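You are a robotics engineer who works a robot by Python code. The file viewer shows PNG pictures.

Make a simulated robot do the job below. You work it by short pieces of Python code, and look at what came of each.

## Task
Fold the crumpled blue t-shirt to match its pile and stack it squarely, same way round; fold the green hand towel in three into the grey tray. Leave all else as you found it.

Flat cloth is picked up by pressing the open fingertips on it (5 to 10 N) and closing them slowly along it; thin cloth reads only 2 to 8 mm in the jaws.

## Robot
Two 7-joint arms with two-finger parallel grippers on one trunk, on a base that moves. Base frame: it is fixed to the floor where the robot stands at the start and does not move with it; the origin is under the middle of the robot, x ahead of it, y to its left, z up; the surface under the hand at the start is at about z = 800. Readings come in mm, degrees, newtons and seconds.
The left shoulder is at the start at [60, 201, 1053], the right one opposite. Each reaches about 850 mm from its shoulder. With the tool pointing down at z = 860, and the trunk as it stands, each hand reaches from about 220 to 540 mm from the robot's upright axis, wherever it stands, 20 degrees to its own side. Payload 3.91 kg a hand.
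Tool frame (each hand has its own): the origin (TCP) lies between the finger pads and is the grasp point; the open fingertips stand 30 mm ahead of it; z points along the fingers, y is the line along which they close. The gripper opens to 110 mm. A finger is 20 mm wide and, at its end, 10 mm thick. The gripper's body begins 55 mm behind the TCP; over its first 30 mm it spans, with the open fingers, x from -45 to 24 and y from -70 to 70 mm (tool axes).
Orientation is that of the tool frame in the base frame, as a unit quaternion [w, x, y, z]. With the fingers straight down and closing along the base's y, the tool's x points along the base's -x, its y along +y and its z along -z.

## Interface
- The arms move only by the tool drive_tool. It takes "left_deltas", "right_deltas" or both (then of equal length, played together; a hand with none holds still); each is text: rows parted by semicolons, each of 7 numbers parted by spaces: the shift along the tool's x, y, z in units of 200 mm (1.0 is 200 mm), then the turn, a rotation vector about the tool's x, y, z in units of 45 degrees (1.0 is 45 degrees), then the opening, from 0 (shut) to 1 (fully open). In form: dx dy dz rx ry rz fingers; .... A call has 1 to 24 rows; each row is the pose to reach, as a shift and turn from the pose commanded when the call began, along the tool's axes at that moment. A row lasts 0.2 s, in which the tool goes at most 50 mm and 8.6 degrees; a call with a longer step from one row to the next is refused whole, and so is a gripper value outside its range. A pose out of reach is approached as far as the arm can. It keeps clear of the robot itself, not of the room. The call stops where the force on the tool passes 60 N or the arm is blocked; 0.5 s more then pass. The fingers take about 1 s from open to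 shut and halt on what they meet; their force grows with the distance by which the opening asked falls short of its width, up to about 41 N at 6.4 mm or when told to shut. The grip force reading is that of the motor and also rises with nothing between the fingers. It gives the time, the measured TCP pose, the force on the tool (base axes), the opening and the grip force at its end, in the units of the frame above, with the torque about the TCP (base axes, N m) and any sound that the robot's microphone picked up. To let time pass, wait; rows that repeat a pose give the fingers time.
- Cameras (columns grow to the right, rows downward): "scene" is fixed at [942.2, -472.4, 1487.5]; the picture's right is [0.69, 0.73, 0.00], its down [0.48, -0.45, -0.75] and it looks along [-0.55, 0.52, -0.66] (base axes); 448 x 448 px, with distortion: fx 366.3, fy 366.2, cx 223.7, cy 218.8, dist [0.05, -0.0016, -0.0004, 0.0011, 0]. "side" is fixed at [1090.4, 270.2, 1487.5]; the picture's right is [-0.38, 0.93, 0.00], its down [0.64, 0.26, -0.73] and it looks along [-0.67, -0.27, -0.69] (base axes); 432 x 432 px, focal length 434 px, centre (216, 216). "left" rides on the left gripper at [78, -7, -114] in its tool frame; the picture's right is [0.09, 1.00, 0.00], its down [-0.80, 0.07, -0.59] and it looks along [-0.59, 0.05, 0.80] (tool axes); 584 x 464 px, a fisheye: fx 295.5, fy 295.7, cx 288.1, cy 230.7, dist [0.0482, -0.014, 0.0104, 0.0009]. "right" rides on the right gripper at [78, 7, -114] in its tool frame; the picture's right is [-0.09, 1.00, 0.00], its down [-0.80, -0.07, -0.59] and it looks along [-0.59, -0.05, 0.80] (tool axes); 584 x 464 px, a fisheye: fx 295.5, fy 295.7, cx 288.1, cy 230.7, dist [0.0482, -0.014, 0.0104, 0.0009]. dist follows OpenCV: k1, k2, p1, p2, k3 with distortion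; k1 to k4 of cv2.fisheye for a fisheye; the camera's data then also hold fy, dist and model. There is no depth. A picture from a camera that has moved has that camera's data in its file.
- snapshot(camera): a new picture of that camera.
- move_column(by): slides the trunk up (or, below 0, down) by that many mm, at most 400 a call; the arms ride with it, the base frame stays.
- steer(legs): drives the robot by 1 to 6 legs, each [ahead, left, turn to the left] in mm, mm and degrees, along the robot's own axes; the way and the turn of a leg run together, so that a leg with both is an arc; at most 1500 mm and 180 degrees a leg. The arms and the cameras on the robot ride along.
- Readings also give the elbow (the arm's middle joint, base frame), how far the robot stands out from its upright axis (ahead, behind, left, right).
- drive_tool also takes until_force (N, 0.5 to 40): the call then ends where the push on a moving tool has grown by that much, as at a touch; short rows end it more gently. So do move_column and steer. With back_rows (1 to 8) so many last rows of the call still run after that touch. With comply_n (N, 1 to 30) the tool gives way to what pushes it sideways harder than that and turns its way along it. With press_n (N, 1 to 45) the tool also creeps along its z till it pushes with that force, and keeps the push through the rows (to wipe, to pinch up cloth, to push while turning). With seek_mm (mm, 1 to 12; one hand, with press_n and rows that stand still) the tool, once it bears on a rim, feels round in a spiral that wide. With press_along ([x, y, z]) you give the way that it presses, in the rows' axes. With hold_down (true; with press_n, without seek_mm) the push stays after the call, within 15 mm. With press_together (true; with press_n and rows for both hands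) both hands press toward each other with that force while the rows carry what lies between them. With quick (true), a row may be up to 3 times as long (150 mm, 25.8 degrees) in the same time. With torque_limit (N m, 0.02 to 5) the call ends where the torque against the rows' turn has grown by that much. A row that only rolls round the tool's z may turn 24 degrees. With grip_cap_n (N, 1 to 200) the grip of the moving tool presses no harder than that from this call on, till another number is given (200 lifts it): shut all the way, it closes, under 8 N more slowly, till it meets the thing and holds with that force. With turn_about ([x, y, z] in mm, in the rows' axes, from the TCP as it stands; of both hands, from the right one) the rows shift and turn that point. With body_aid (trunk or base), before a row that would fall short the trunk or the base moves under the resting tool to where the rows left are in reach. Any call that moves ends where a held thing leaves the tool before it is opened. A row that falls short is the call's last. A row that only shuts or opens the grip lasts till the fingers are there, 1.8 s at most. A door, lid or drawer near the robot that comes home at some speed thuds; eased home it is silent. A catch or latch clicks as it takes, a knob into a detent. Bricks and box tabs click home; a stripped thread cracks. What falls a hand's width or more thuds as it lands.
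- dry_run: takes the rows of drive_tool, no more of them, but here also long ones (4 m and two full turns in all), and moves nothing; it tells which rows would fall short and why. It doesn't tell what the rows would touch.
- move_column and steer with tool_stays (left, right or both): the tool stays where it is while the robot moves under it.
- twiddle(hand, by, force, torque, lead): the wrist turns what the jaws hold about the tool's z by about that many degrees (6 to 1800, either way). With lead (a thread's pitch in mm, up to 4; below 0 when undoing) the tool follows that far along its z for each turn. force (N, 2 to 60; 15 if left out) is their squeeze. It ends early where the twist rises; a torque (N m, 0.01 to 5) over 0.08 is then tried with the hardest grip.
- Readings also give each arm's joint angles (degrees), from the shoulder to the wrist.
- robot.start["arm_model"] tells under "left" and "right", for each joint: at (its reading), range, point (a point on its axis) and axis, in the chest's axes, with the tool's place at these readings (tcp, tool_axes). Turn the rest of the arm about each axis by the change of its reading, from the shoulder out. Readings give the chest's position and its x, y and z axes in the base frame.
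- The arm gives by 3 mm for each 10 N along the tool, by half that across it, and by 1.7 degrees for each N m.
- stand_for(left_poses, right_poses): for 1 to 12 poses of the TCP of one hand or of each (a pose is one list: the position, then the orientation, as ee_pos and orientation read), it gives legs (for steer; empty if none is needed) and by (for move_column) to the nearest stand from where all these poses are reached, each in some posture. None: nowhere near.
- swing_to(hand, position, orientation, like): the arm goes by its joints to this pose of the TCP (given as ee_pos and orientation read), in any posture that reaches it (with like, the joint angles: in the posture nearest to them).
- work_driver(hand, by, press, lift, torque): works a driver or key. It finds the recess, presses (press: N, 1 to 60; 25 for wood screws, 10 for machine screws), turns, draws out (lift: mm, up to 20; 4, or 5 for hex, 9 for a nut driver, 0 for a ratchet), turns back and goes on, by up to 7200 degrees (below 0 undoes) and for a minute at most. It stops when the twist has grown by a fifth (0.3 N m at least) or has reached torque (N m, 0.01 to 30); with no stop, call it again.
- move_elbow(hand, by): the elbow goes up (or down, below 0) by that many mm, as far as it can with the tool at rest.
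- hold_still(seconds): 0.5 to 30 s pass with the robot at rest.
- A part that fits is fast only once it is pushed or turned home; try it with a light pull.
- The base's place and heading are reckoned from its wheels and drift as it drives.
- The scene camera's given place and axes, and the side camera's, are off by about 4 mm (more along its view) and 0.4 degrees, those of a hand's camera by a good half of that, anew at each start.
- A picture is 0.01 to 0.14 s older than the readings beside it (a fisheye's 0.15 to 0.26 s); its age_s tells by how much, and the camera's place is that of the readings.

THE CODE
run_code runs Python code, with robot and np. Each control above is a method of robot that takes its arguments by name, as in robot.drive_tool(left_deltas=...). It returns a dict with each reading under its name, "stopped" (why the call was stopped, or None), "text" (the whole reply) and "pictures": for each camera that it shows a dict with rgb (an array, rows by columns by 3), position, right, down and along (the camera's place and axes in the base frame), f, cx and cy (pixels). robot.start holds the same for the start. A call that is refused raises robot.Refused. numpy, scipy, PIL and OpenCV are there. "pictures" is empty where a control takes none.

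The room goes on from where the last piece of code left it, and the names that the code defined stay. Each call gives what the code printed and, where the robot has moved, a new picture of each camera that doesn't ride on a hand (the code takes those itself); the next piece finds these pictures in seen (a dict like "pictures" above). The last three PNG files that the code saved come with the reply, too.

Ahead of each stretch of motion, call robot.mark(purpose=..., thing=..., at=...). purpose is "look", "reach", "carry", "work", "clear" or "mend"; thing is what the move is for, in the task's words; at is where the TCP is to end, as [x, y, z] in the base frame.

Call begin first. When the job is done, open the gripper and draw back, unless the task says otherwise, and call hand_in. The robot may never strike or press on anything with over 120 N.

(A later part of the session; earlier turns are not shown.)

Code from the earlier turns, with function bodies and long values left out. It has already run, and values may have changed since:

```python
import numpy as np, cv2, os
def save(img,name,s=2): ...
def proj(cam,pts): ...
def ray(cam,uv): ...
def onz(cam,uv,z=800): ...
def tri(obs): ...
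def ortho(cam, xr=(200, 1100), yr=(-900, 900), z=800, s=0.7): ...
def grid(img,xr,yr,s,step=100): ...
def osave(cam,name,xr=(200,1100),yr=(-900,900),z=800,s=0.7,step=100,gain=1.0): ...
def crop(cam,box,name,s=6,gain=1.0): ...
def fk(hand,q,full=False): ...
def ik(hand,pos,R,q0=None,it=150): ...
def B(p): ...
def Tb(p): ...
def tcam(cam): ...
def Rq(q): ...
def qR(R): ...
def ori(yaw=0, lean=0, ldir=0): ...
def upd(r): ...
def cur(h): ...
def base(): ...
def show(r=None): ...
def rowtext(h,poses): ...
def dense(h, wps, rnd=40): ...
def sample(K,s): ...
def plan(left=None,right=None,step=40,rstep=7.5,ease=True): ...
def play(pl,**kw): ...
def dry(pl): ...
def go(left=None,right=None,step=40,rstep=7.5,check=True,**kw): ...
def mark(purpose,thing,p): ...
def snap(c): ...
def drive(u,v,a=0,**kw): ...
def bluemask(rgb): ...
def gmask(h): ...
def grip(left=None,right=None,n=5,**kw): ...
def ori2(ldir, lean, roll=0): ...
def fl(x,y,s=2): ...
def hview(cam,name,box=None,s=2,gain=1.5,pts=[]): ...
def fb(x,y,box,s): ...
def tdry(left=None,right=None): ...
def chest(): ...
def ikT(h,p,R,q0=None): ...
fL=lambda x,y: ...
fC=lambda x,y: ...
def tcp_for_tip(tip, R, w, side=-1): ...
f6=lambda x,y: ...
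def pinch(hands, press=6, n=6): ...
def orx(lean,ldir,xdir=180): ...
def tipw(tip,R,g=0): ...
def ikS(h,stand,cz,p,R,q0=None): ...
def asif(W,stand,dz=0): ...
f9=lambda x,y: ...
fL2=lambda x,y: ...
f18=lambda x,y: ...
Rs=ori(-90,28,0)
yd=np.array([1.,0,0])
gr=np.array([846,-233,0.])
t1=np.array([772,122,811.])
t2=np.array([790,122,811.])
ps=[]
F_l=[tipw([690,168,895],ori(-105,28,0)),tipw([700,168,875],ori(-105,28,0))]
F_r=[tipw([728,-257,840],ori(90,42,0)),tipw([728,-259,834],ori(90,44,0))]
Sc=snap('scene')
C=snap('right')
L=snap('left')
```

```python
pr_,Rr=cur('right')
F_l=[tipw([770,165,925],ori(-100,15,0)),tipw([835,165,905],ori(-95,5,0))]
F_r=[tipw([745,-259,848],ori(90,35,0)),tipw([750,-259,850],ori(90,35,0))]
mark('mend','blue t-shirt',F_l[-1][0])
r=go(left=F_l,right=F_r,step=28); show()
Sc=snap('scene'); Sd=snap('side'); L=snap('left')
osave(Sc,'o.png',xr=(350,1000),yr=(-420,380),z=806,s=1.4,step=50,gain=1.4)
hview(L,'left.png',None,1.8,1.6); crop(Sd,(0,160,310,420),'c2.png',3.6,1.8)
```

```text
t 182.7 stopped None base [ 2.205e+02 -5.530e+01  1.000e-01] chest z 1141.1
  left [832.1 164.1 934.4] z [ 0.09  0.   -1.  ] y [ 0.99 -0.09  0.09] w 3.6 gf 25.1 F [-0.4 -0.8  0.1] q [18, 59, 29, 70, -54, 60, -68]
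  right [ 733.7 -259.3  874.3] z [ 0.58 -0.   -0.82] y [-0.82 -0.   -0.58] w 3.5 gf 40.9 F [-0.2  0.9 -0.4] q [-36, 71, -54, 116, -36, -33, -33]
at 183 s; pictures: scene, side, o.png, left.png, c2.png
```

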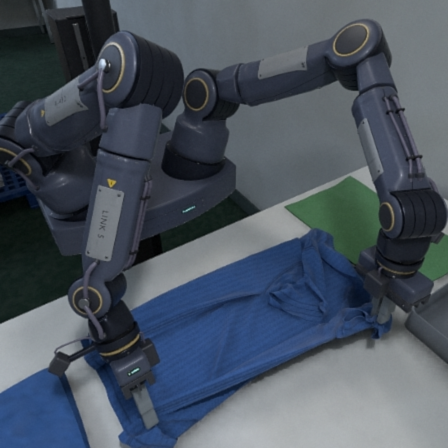

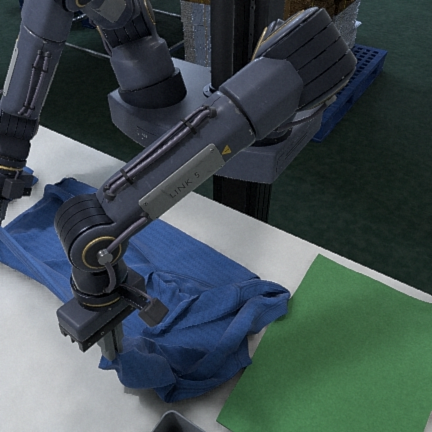

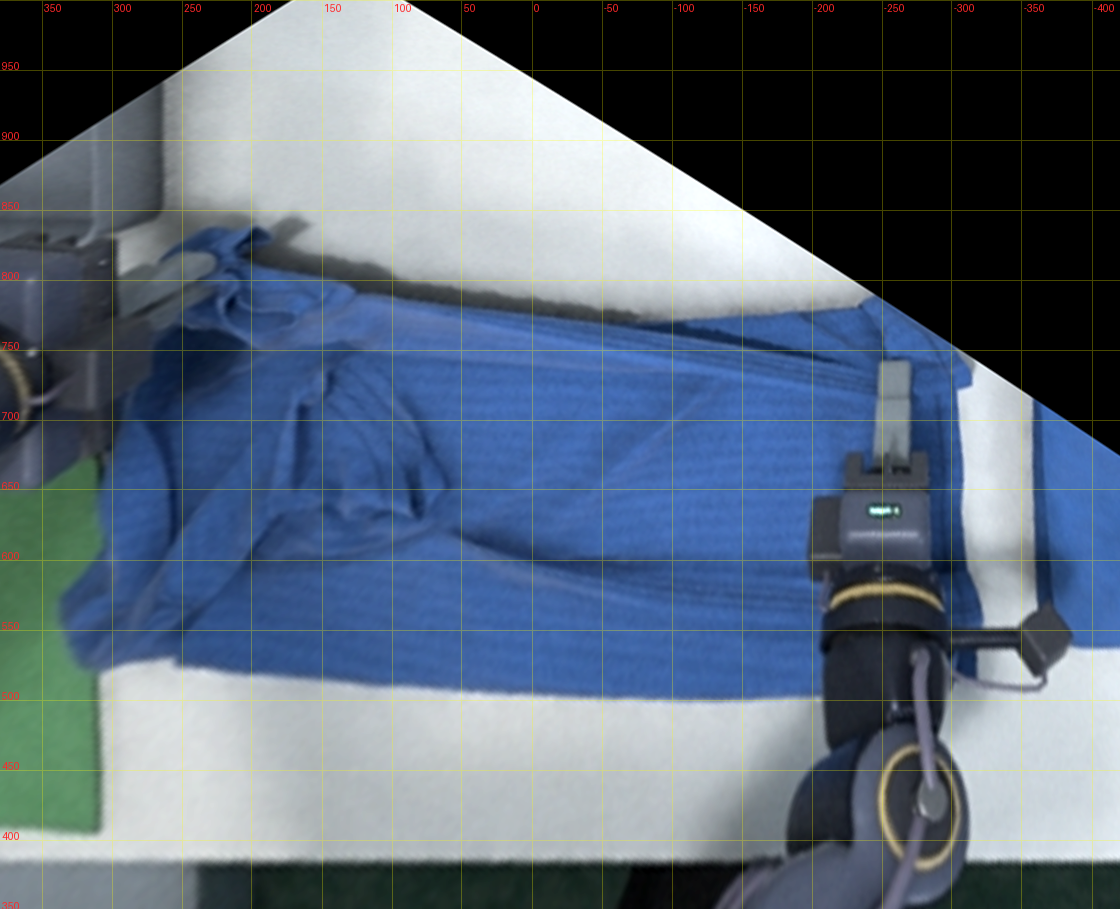

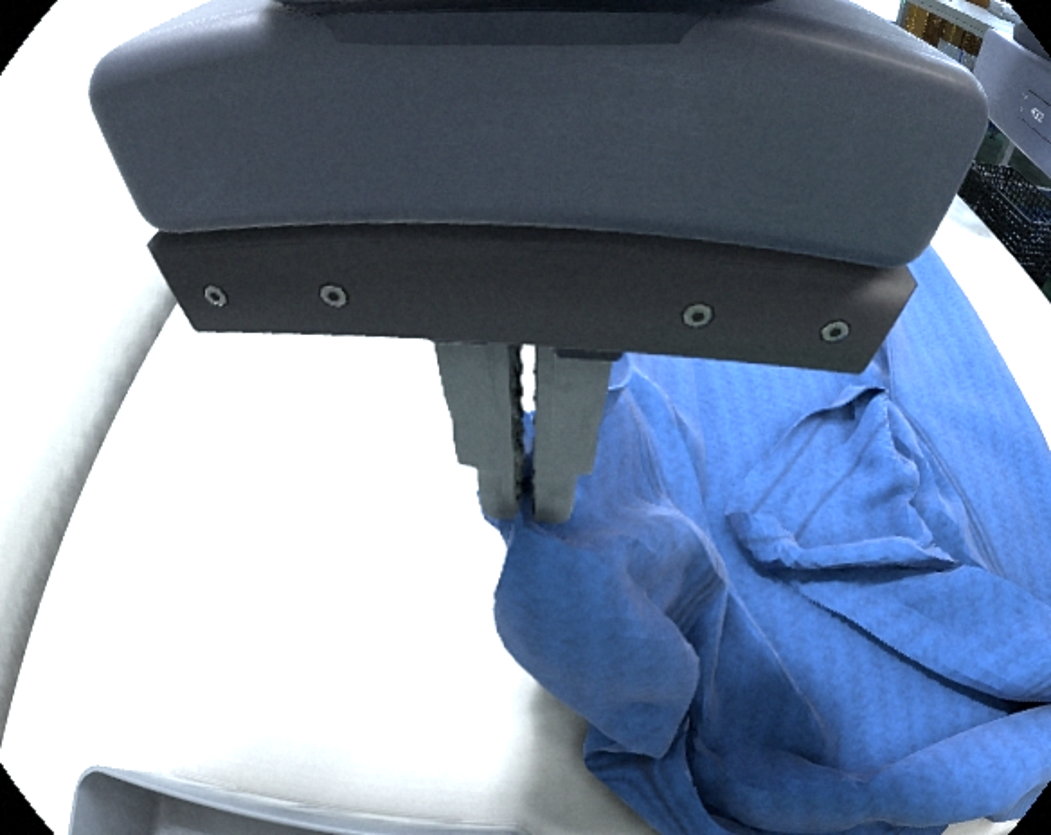

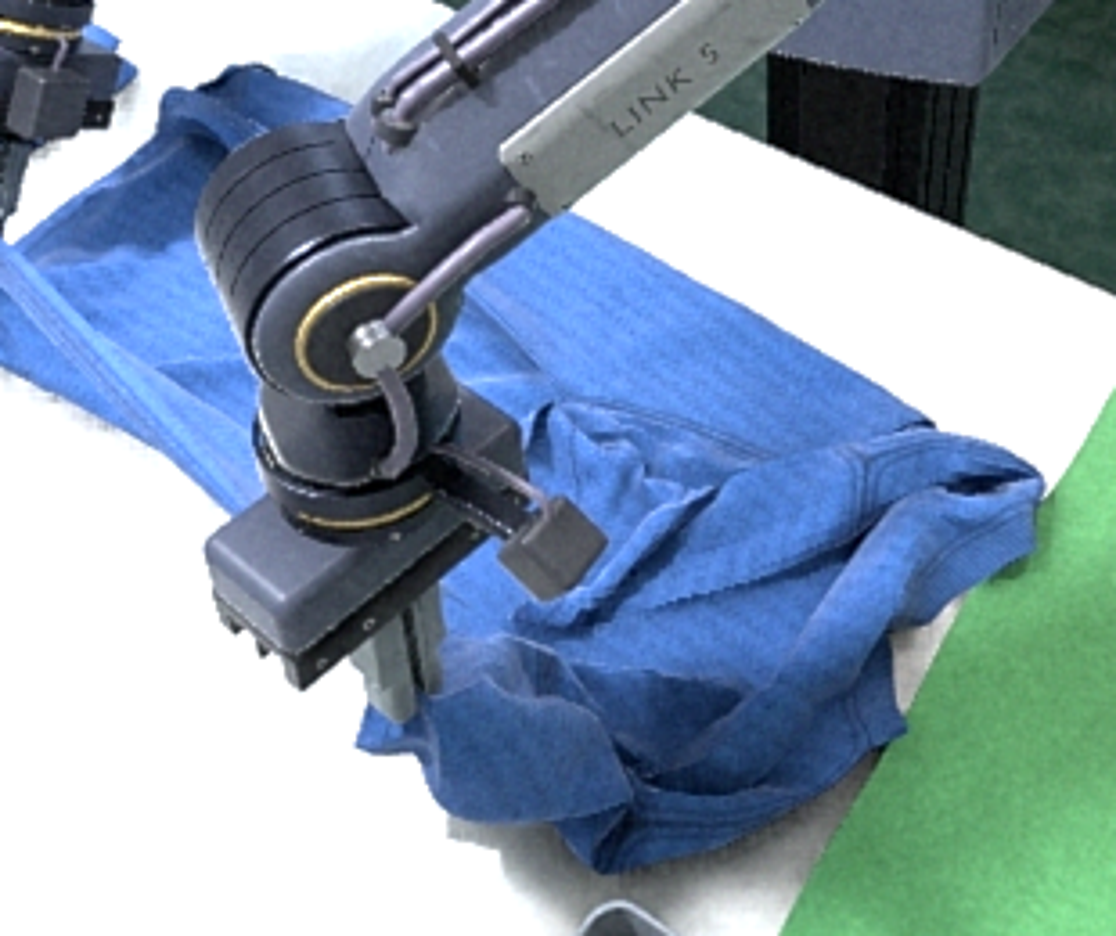

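```python
F_l=[tipw([840,160,868],ori(-95,8,0)),tipw([790,160,868],ori(-97,15,0)),tipw([730,162,868],ori(-100,25,0)),tipw([692,165,858],ori(-103,30,0))]
F_r=[tipw([752,-257,840],ori(90,36,0)),tipw([745,-257,840],ori(90,38,0)),tipw([735,-258,836],ori(90,42,0)),tipw([728,-258,830],ori(90,45,0))]
mark('work','blue t-shirt',F_l[-1][0])
r=go(left=F_l,right=F_r,step=25); show()
Sc=snap('scene'); Sd=snap('side'); L=snap('left')
osave(Sc,'o.png',xr=(350,1000),yr=(-420,380),z=808,s=1.4,step=50,gain=1.4)
hview(L,'left.png',None,1.8,1.6); crop(Sd,(0,160,310,420),'c2.png',3.6,1.8)
```

```text
t 185.5 stopped None base [ 2.205e+02 -5.530e+01  1.000e-01] chest z 1141.1
  left [677.2 164.9 884.4] z [ 0.5   0.   -0.87] y [ 0.85 -0.22  0.49] w 3.6 gf 25.1 F [ 0.1 -0.6  0.3] q [25, 47, 19, 125, -138, 34, 11]
  right [ 706.3 -258.2  851.7] z [ 0.7   0.   -0.71] y [-0.71  0.   -0.7 ] w 3.5 gf 40.7 F [-0.1  0.6 -0.4] q [-39, 84, -55, 122, -16, -53, -40]
at 186 s; pictures: scene, side, o.png, left.png, c2.png
```

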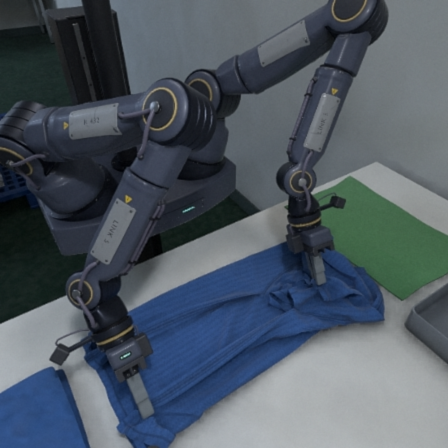

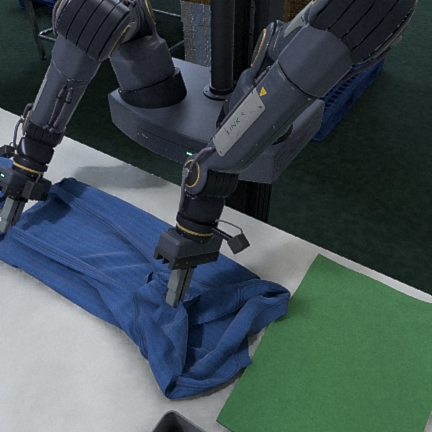

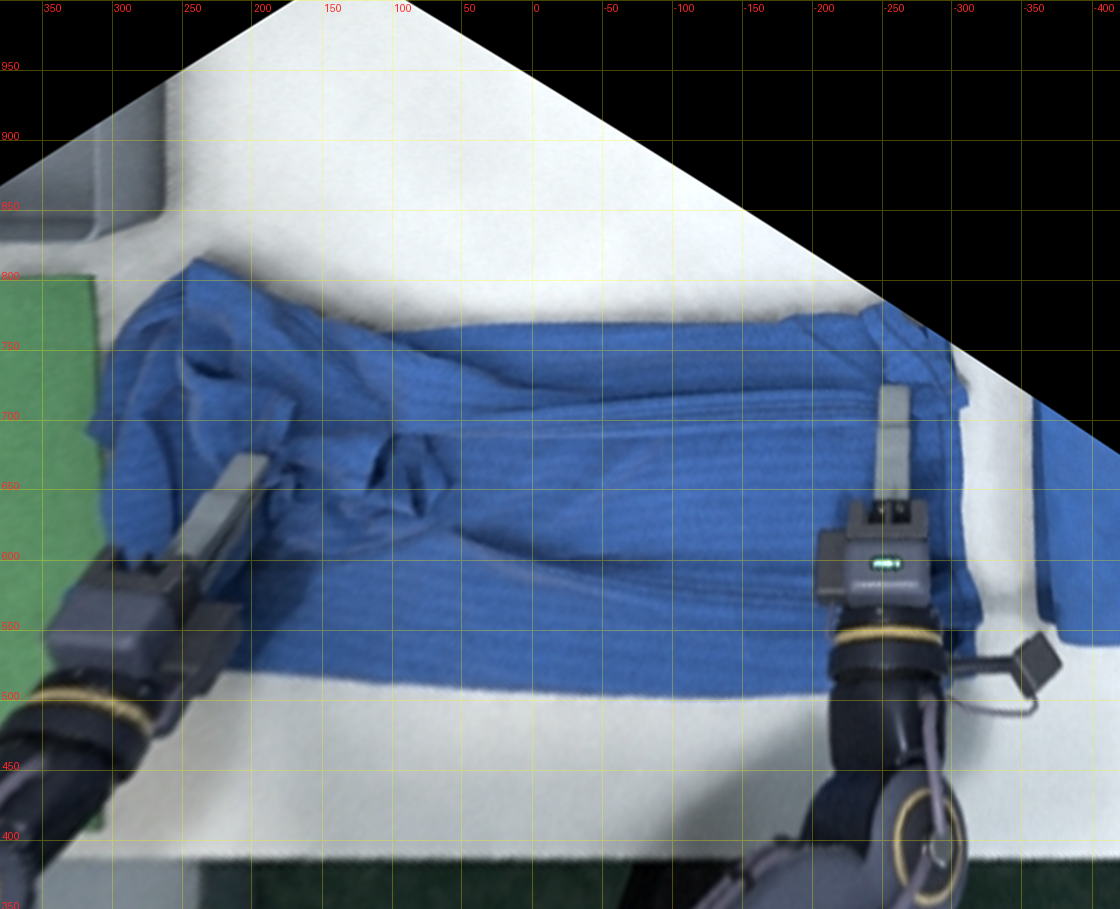

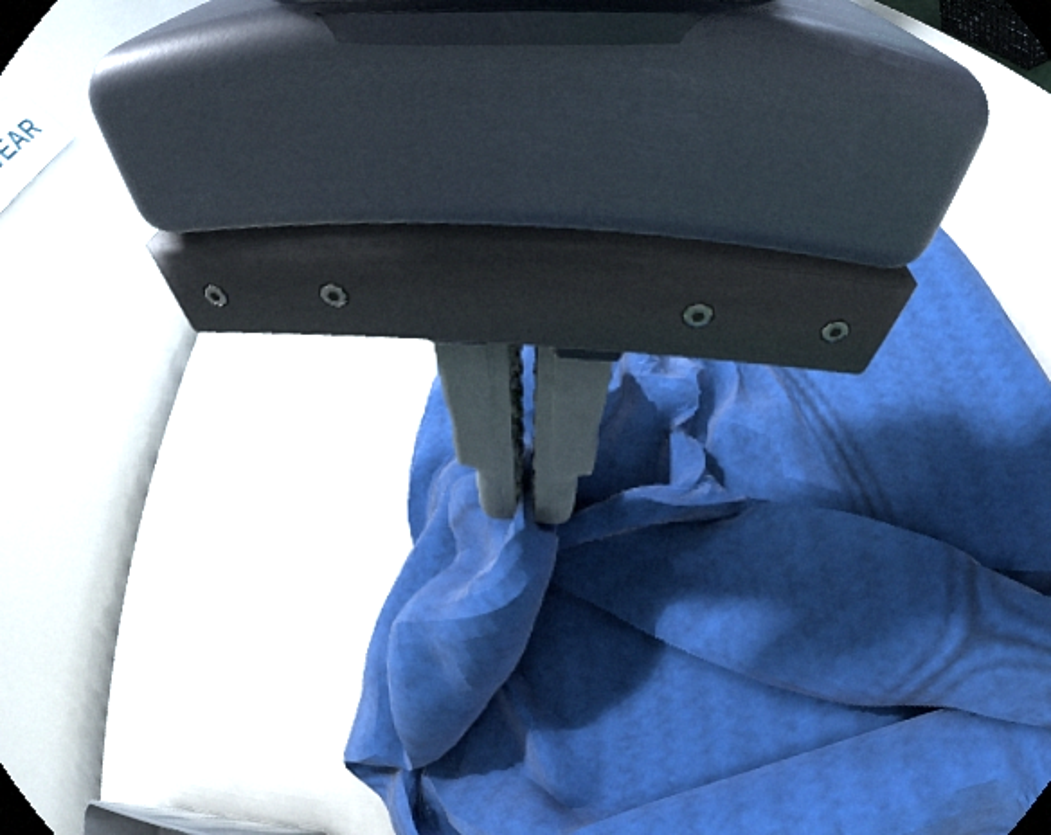

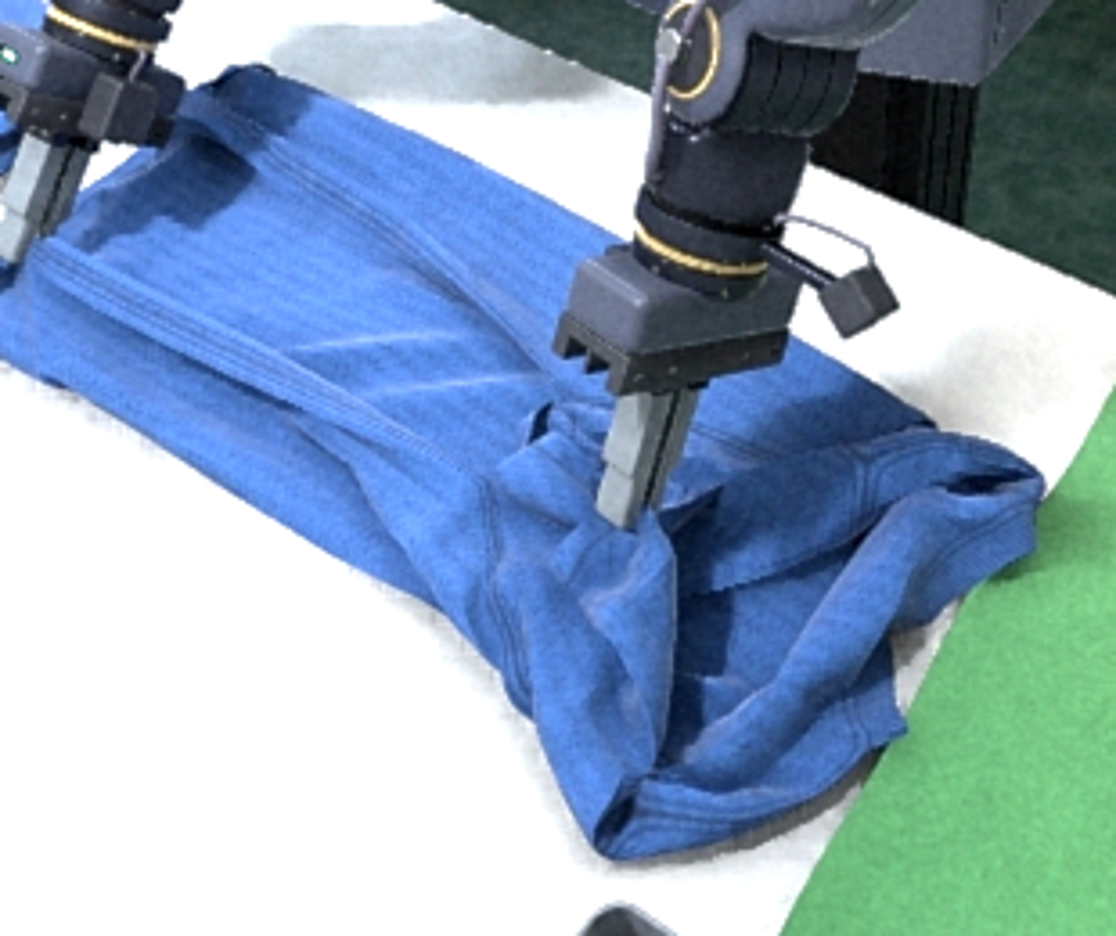

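```python
Rl=ori(-103,32,0); Rr=ori(90,48,0)
mark('work','blue t-shirt',tipw([664,168,840],Rl)[0])
r=go(left=[tipw([664,168,840],Rl)],right=[tipw([727,-259,825],Rr)],step=20)
mark('clear','blue t-shirt',[640,60,1010])
pl_,_=cur('left'); pr_,_=cur('right')
r=go(left=[(pl_+[-2,0,2],Rl,0.12),(pl_+[-8,0,8],Rl,0.25),(pl_+[-30,0,55],Rl,0.3),([660,40,1010],ori(-75,0),0.5)],
     right=[(pr_+[-2,0,3],Rr,0.12),(pr_+[-10,0,10],Rr,0.25),(pr_+[-45,0,45],Rr,0.3),([600,-310,1000],ori(70,0),0.5)],step=35); show()
Sc=snap('scene'); Sd=snap('side'); C=snap('right'); L=snap('left')
osave(Sc,'o.png',xr=(350,1000),yr=(-420,380),z=812,s=1.4,step=50,gain=1.4)
hview(C,'right.png',(60,170,520,464),2.5,1.6); crop(Sd,(60,220,310,420),'c2.png',4.4,1.8)
```

```text
t 190.2 stopped None base [ 2.205e+02 -5.530e+01  1.000e-01] chest z 1140.9
  left [ 659.1   40.4 1010.8] z [ 0.  0. -1.] y [0.97 0.26 0.  ] w 53.3 gf 0.0 F [0.1 0.1 0.4] q [5, 40, 32, 105, -47, 59, -22]
  right [ 600.1 -311.   999.6] z [-0.  0. -1.] y [-0.94  0.34  0.  ] w 53.2 gf 0.1 F [-0.4 -0.7 -0.3] q [8, 20, 3, 120, -32, 43, -51]
at 190 s; pictures: scene, side, o.png, right.png, c2.png
```

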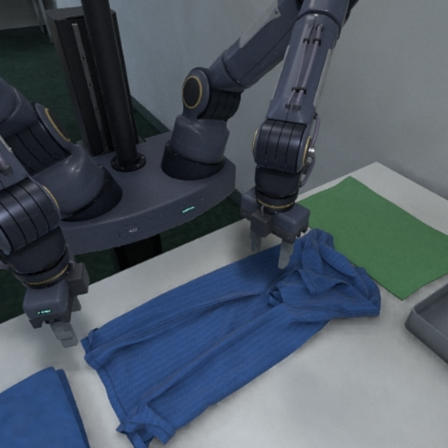

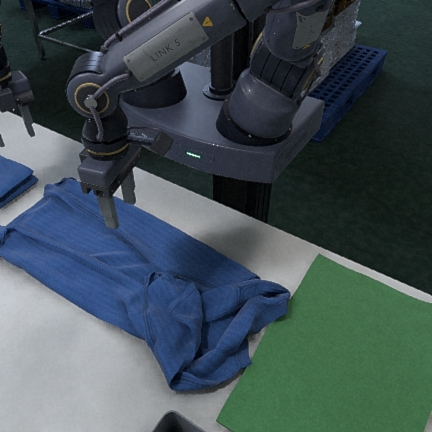

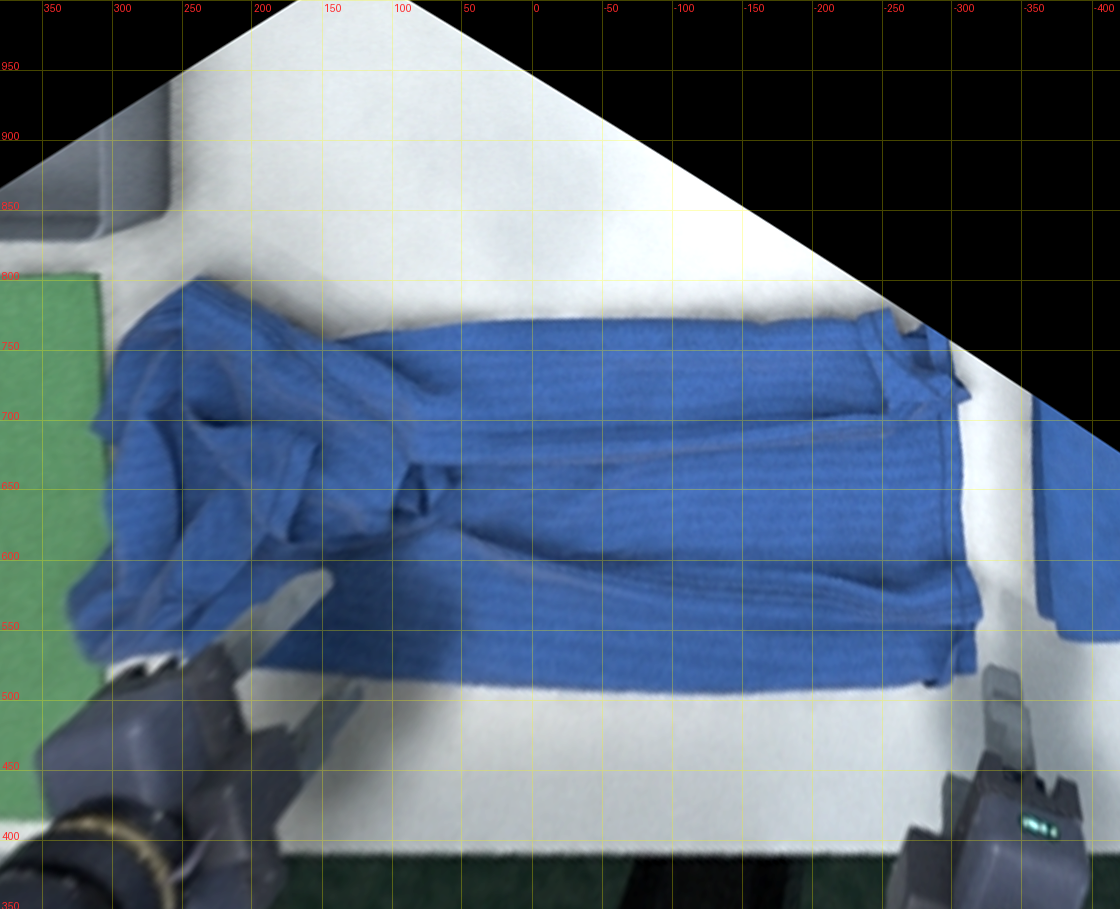

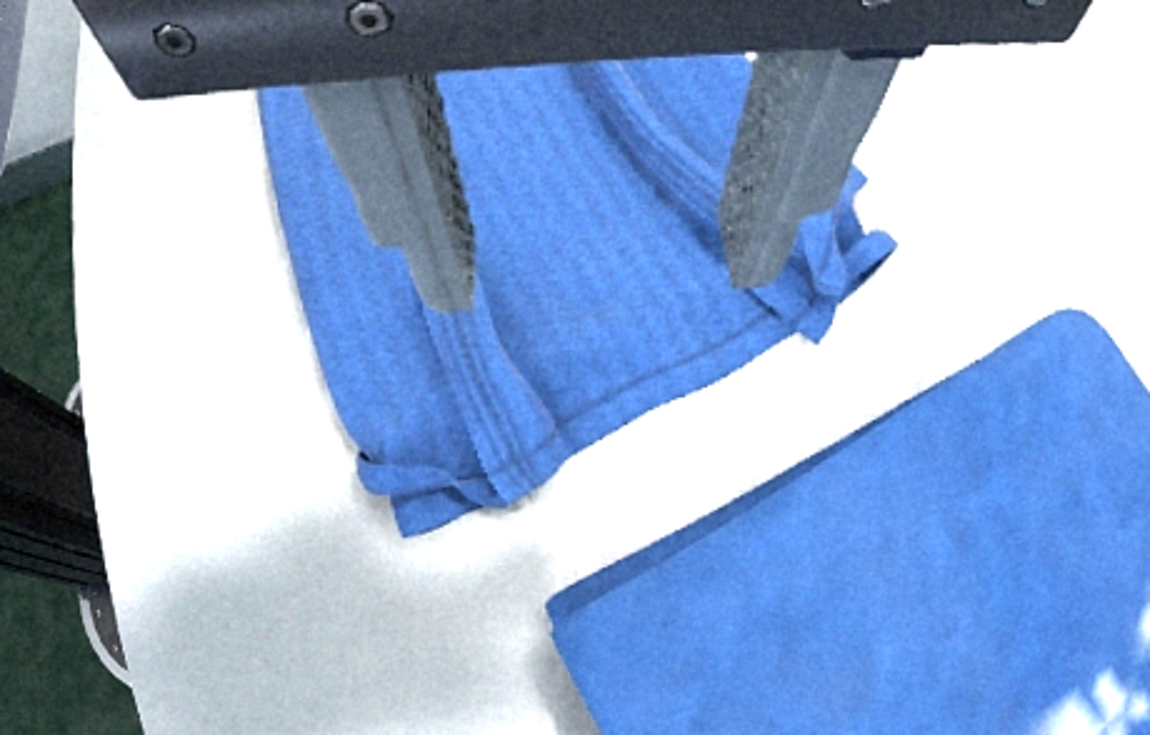

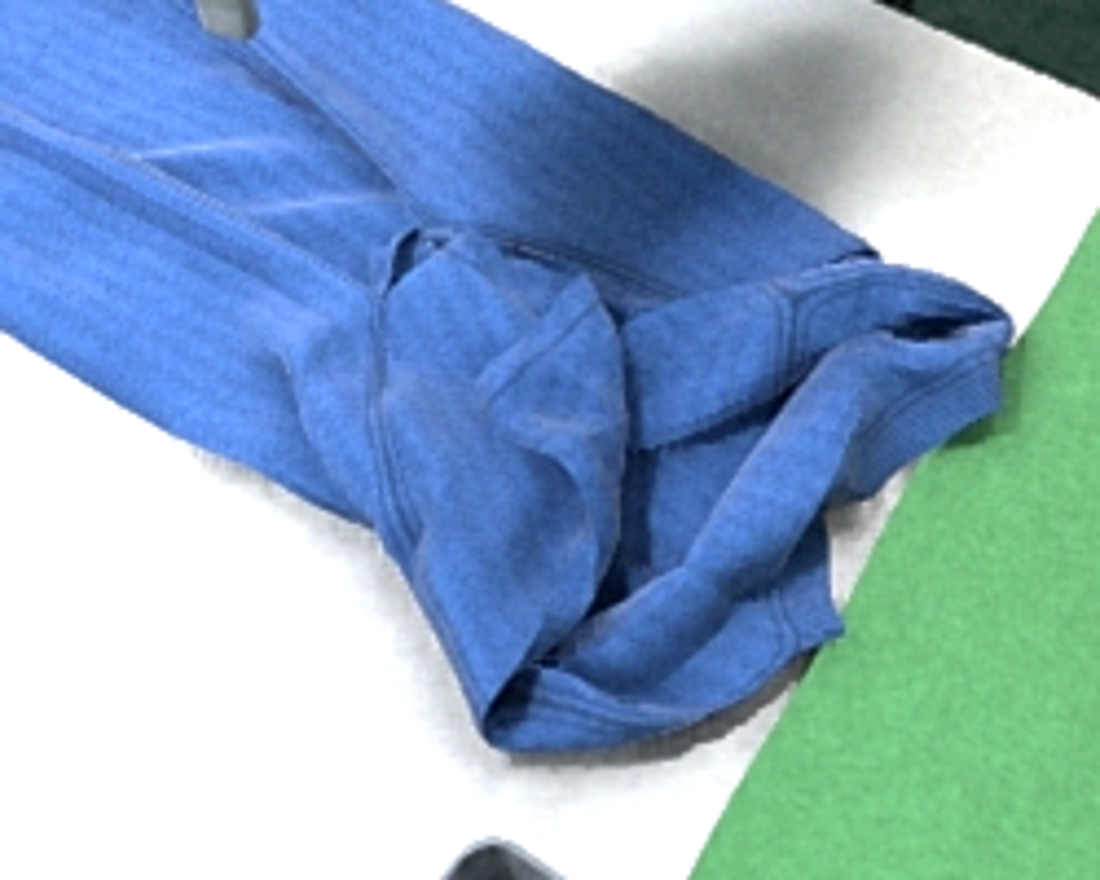

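```python
f25=lambda x,y: fb(x,y,(60,170),2.5)
print('pile',[onz(C,f25(*q),z).round(0).tolist() for q,z in [((552,625),830),((547,603),812),((1068,310),830),((600,735),830),((1148,390),830)]])
print('strip',[onz(C,f25(*q),z).round(0).tolist() for q,z in [((405,537),805),((510,506),810),((700,390),805),((820,342),810),((895,245),810),((310,330),812),((865,178),815)]])
HP_l=[tipw([735,-285,900],ori(0)),tipw([735,-285,805],ori(0)),tipw([800,-370,980],ori(0,5,-30)),tipw([810,-560,950],ori(0,15,-30)),tipw([805,-650,845],ori(0,20,-30))]
HP_r=[tipw([535,-290,900],ori(0)),tipw([535,-290,805],ori(0)),tipw([600,-370,980],ori(0)),tipw([610,-560,950],ori(0)),tipw([605,-655,845],ori(0))]
for st in [(190,-400,0),(190,-450,0),(170,-380,-15),(170,-420,-15),(150,-360,-30),(150,-400,-30)]:
    print(st,dry(plan(asif(HP_l,st),asif(HP_r,st),step=60)))
```

```text
pile [[557.0, -372.0, 830.0], [558.0, -363.0, 812.0], [822.0, -366.0, 830.0], [556.0, -415.0, 830.0], [833.0, -421.0, 830.0]]
strip [[515.0, -316.0, 805.0], [560.0, -321.0, 810.0], [654.0, -308.0, 805.0], [712.0, -315.0, 810.0], [776.0, -290.0, 810.0], [504.0, -214.0, 812.0], [783.0, -252.0, 815.0]]
(190, -400, 0) every row is in reach
(190, -450, 0) every row is in reach
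(170, -380, -15) every row is in reach
(170, -420, -15) every row is in reach
(150, -360, -30) every row is in reach
(150, -400, -30) every row is in reach
at 190 s; pictures: scene, side
```

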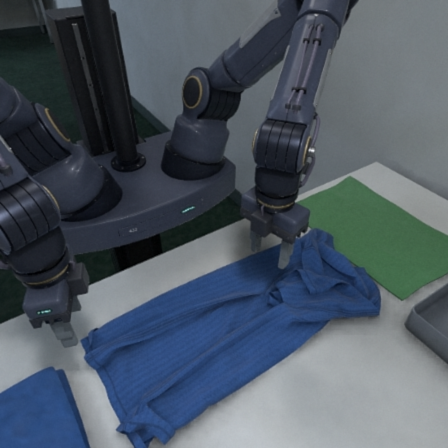

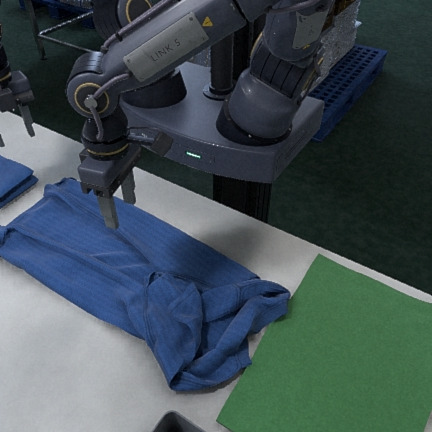

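```python
mark('reach','blue t-shirt',[740,-290,900])
r=drive(190,-430,0,tool_stays='both'); show()
r=go(left=[([740,-150,990],ori(-35),0.6),([742,-290,910],ori(0),0.6)],right=[([545,-305,970],ori(35),0.6),([538,-297,910],ori(0),0.6)],step=42); show()
C=snap('right'); L=snap('left')
osave(C,'o1.png',xr=(470,650),yr=(-420,-200),z=808,s=4.5,step=20,gain=1.6)
osave(L,'o2.png',xr=(670,850),yr=(-420,-200),z=808,s=4.5,step=20,gain=1.7)
```

```text
t 198.3 stopped None base [ 1.901e+02 -4.332e+02  3.000e-01] chest z 1141.6
  left [ 656.5   38.4 1010.7] z [ 0. -0. -1.] y [ 0.97  0.26 -0.  ] w 53.3 gf 0.2 F [ 0.  -0.2  0.3] q [48, 35, 29, 81, -38, 64, -83]
  right [ 598.  -312.6  999.7] z [-0.  0. -1.] y [-0.94  0.34  0.  ] w 53.2 gf 0.0 F [-0.8 -0.2 -0.4] q [-36, 56, 11, 86, -28, 57, -7]
t 201.7 stopped None base [ 1.901e+02 -4.332e+02  3.000e-01] chest z 1142.1
  left [ 742.5 -291.2  909.4] z [-0. -0. -1.] y [ 0.  1. -0.] w 66.4 gf 0.0 F [-0.   0.2  0.3] q [0, 57, 9, 81, -37, 51, 30]
  right [ 538.1 -297.9  910.3] z [-0. -0. -1.] y [-0.  1. -0.] w 66.2 gf 0.1 F [-0.1 -0.6 -0.5] q [-52, 64, -7, 94, -11, 38, 58]
at 202 s; pictures: scene, side, o1.png, o2.png
```

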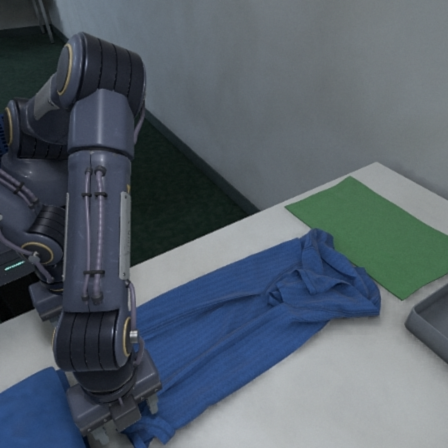

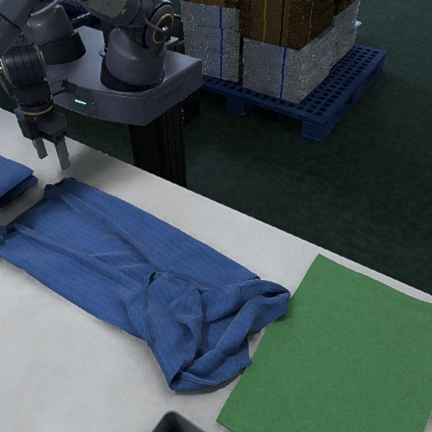

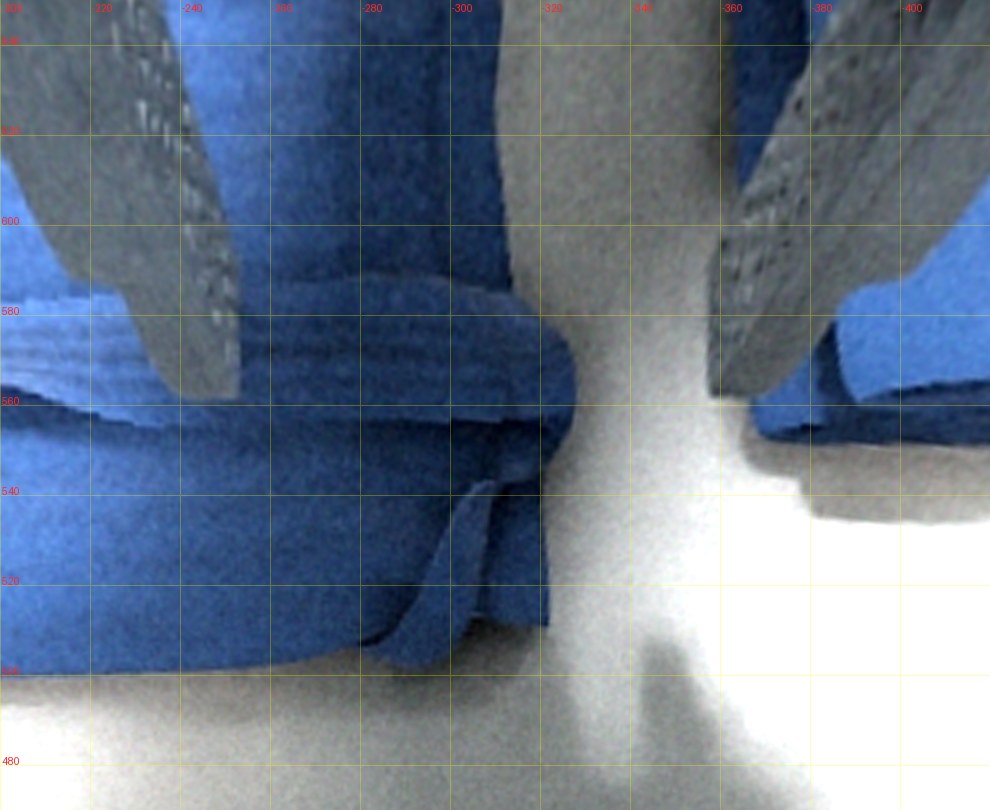

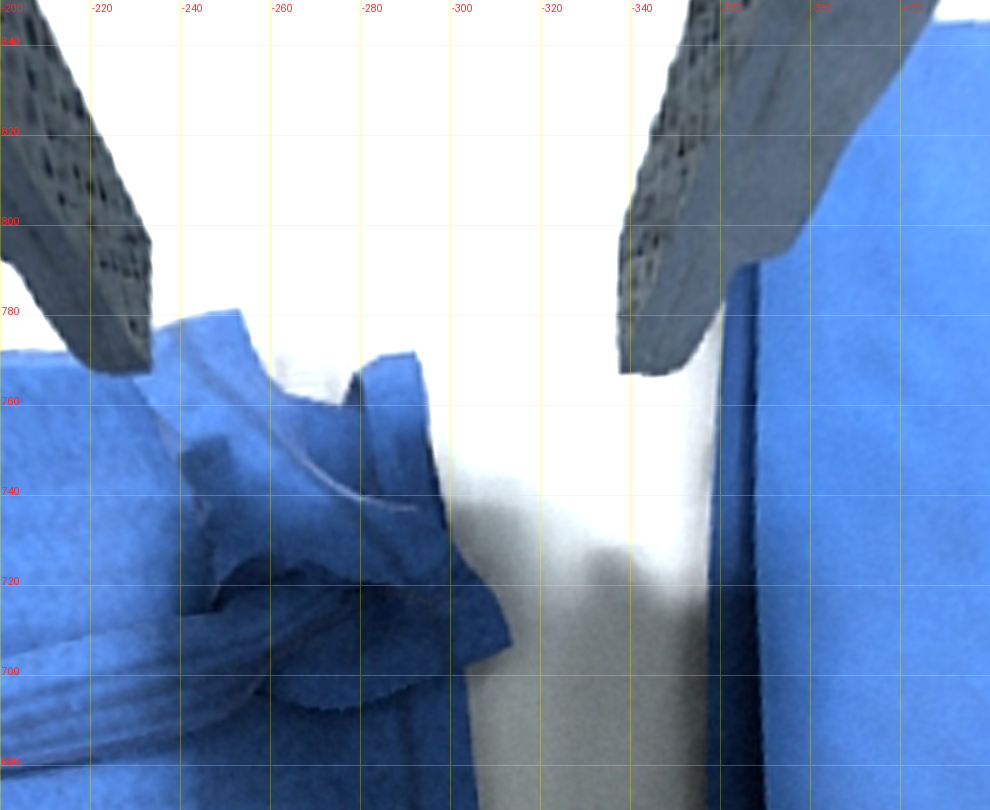

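```python
gl=np.array([732,-285,0.]); gr=np.array([545,-305,0.])
mark('reach','blue t-shirt',gl+[0,0,835])
r=go(left=[(gl+[0,0,870],ori(0),0.55),(gl+[0,0,840],ori(0),0.55)],right=[(gr+[0,0,870],ori(0),0.55),(gr+[0,0,839],ori(0),0.55)],step=25)
r=pinch(['left','right']); show()
pl_,_=cur('left'); pr_,_=cur('right')
mark('carry','blue t-shirt',[790,-650,875])
r=go(left=[(pl_+[10,-10,60],None,0)],right=[(pr_+[10,-10,60],None,0)],step=25); show()
C=snap('right'); L=snap('left')
hview(C,'right.png',(60,170,520,464),2.2,1.7); hview(L,'left.png',(60,170,520,464),2.2,1.7)
```

```text
pressed left [ 731.7 -284.6  837.6] [-0.4, 0.3, 3.6]
pressed right [ 545.3 -305.1  835.8] [-1.1, -1.1, 4.5]
t 216.4 stopped None base [ 1.901e+02 -4.332e+02  3.000e-01] chest z 1141.7
  left [ 732.1 -285.1  836.1] z [ 0.  0. -1.] y [-0.  1.  0.] w 3.6 gf 40.8 F [-0.3  1.4  5.9] q [2, 65, 6, 81, -41, 42, 33]
  right [ 545.6 -304.2  835.4] z [ 0.    0.01 -1.  ] y [0.   1.   0.01] w 3.5 gf 17.5 F [-0.5 -0.4  5.9] q [-49, 74, -8, 92, -12, 28, 58]
t 217.5 stopped None base [ 1.901e+02 -4.332e+02  3.000e-01] chest z 1141.6
  left [ 741.9 -295.   893.7] z [ 0.  0. -1.] y [-0.  1.  0.] w 3.4 gf 40.9 F [-0.1  0.3  0.1] q [0, 59, 8, 81, -38, 49, 32]
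  right [ 554.5 -315.   892.9] z [ 0.    0.01 -1.  ] y [0.   1.   0.01] w 3.4 gf 16.6 F [-0.3 -0.2 -0.4] q [-49, 65, -8, 95, -12, 35, 56]
at 218 s; pictures: scene, side, right.png, left.png
```

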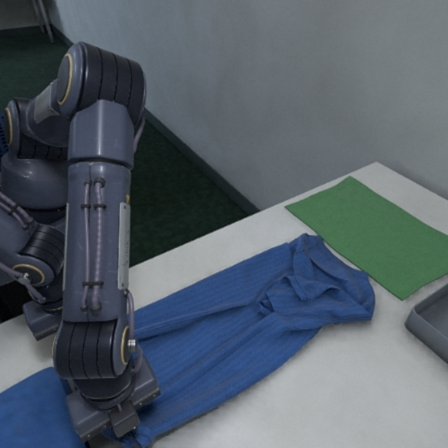

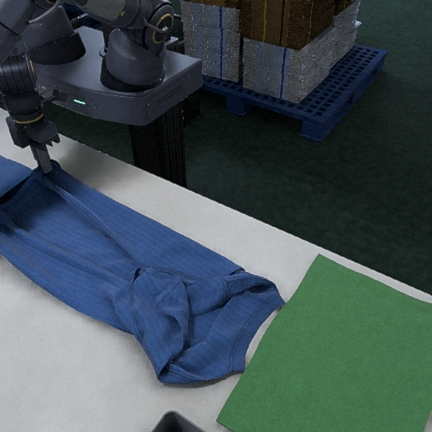

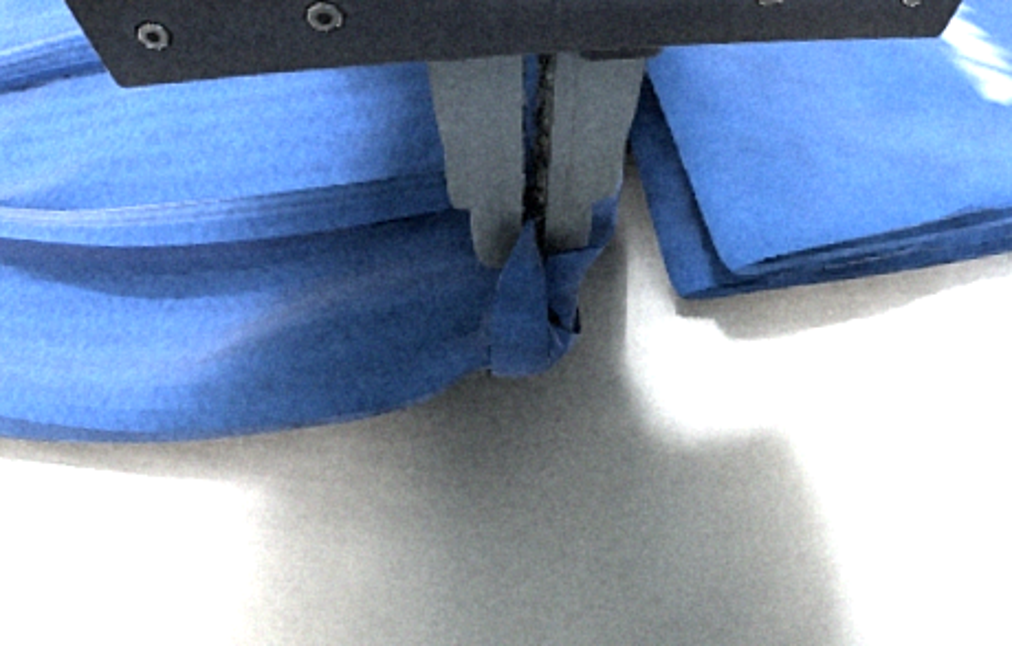

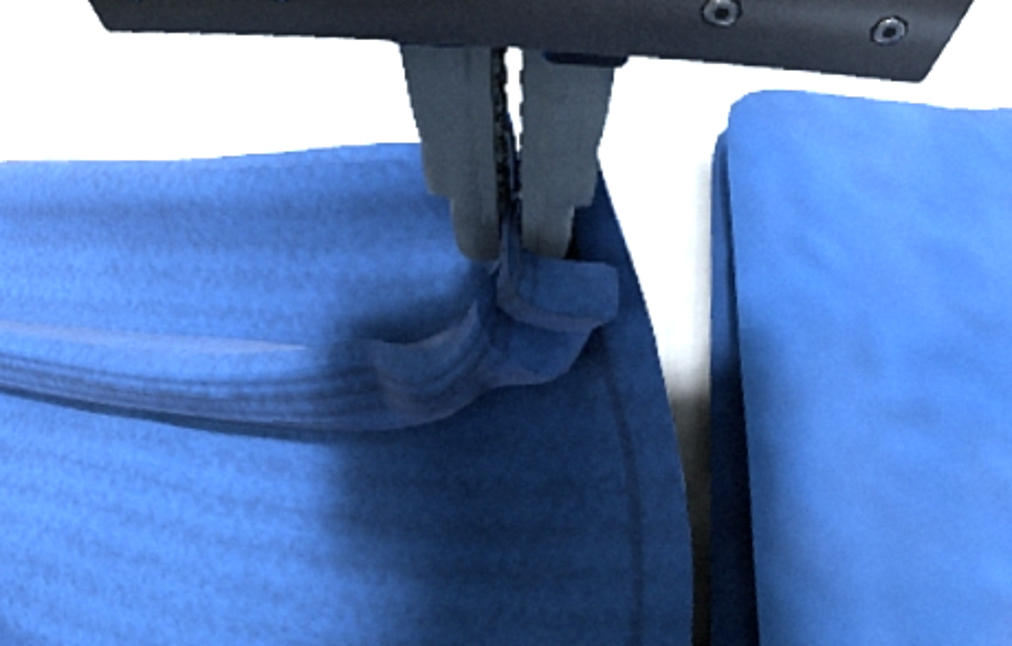

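```python
Sc=snap('scene'); Sd=snap('side')
crop(Sd,(0,120,130,280),'c1.png',7,1.9)
crop(Sc,(60,340,220,448),'c2.png',7,1.9)
hview(L,'left.png',None,2,1.9)
f22=lambda x,y: fb(x,y,(60,170),2.2)
for z in [805,825,845,860]: print(z,[onz(L,f22(*q),z).round(0).tolist() for q in [(600,170),(650,330),(692,540),(350,145)]])
```

```text
805 [[802.0, -320.0, 805.0], [740.0, -338.0, 805.0], [673.0, -352.0, 805.0], [805.0, -222.0, 805.0]]
825 [[788.0, -318.0, 825.0], [733.0, -334.0, 825.0], [672.0, -347.0, 825.0], [791.0, -230.0, 825.0]]
845 [[775.0, -316.0, 845.0], [725.0, -331.0, 845.0], [671.0, -342.0, 845.0], [777.0, -238.0, 845.0]]
860 [[765.0, -315.0, 860.0], [719.0, -328.0, 860.0], [671.0, -338.0, 860.0], [766.0, -244.0, 860.0]]
at 218 s; pictures: c1.png, c2.png, left.png
```

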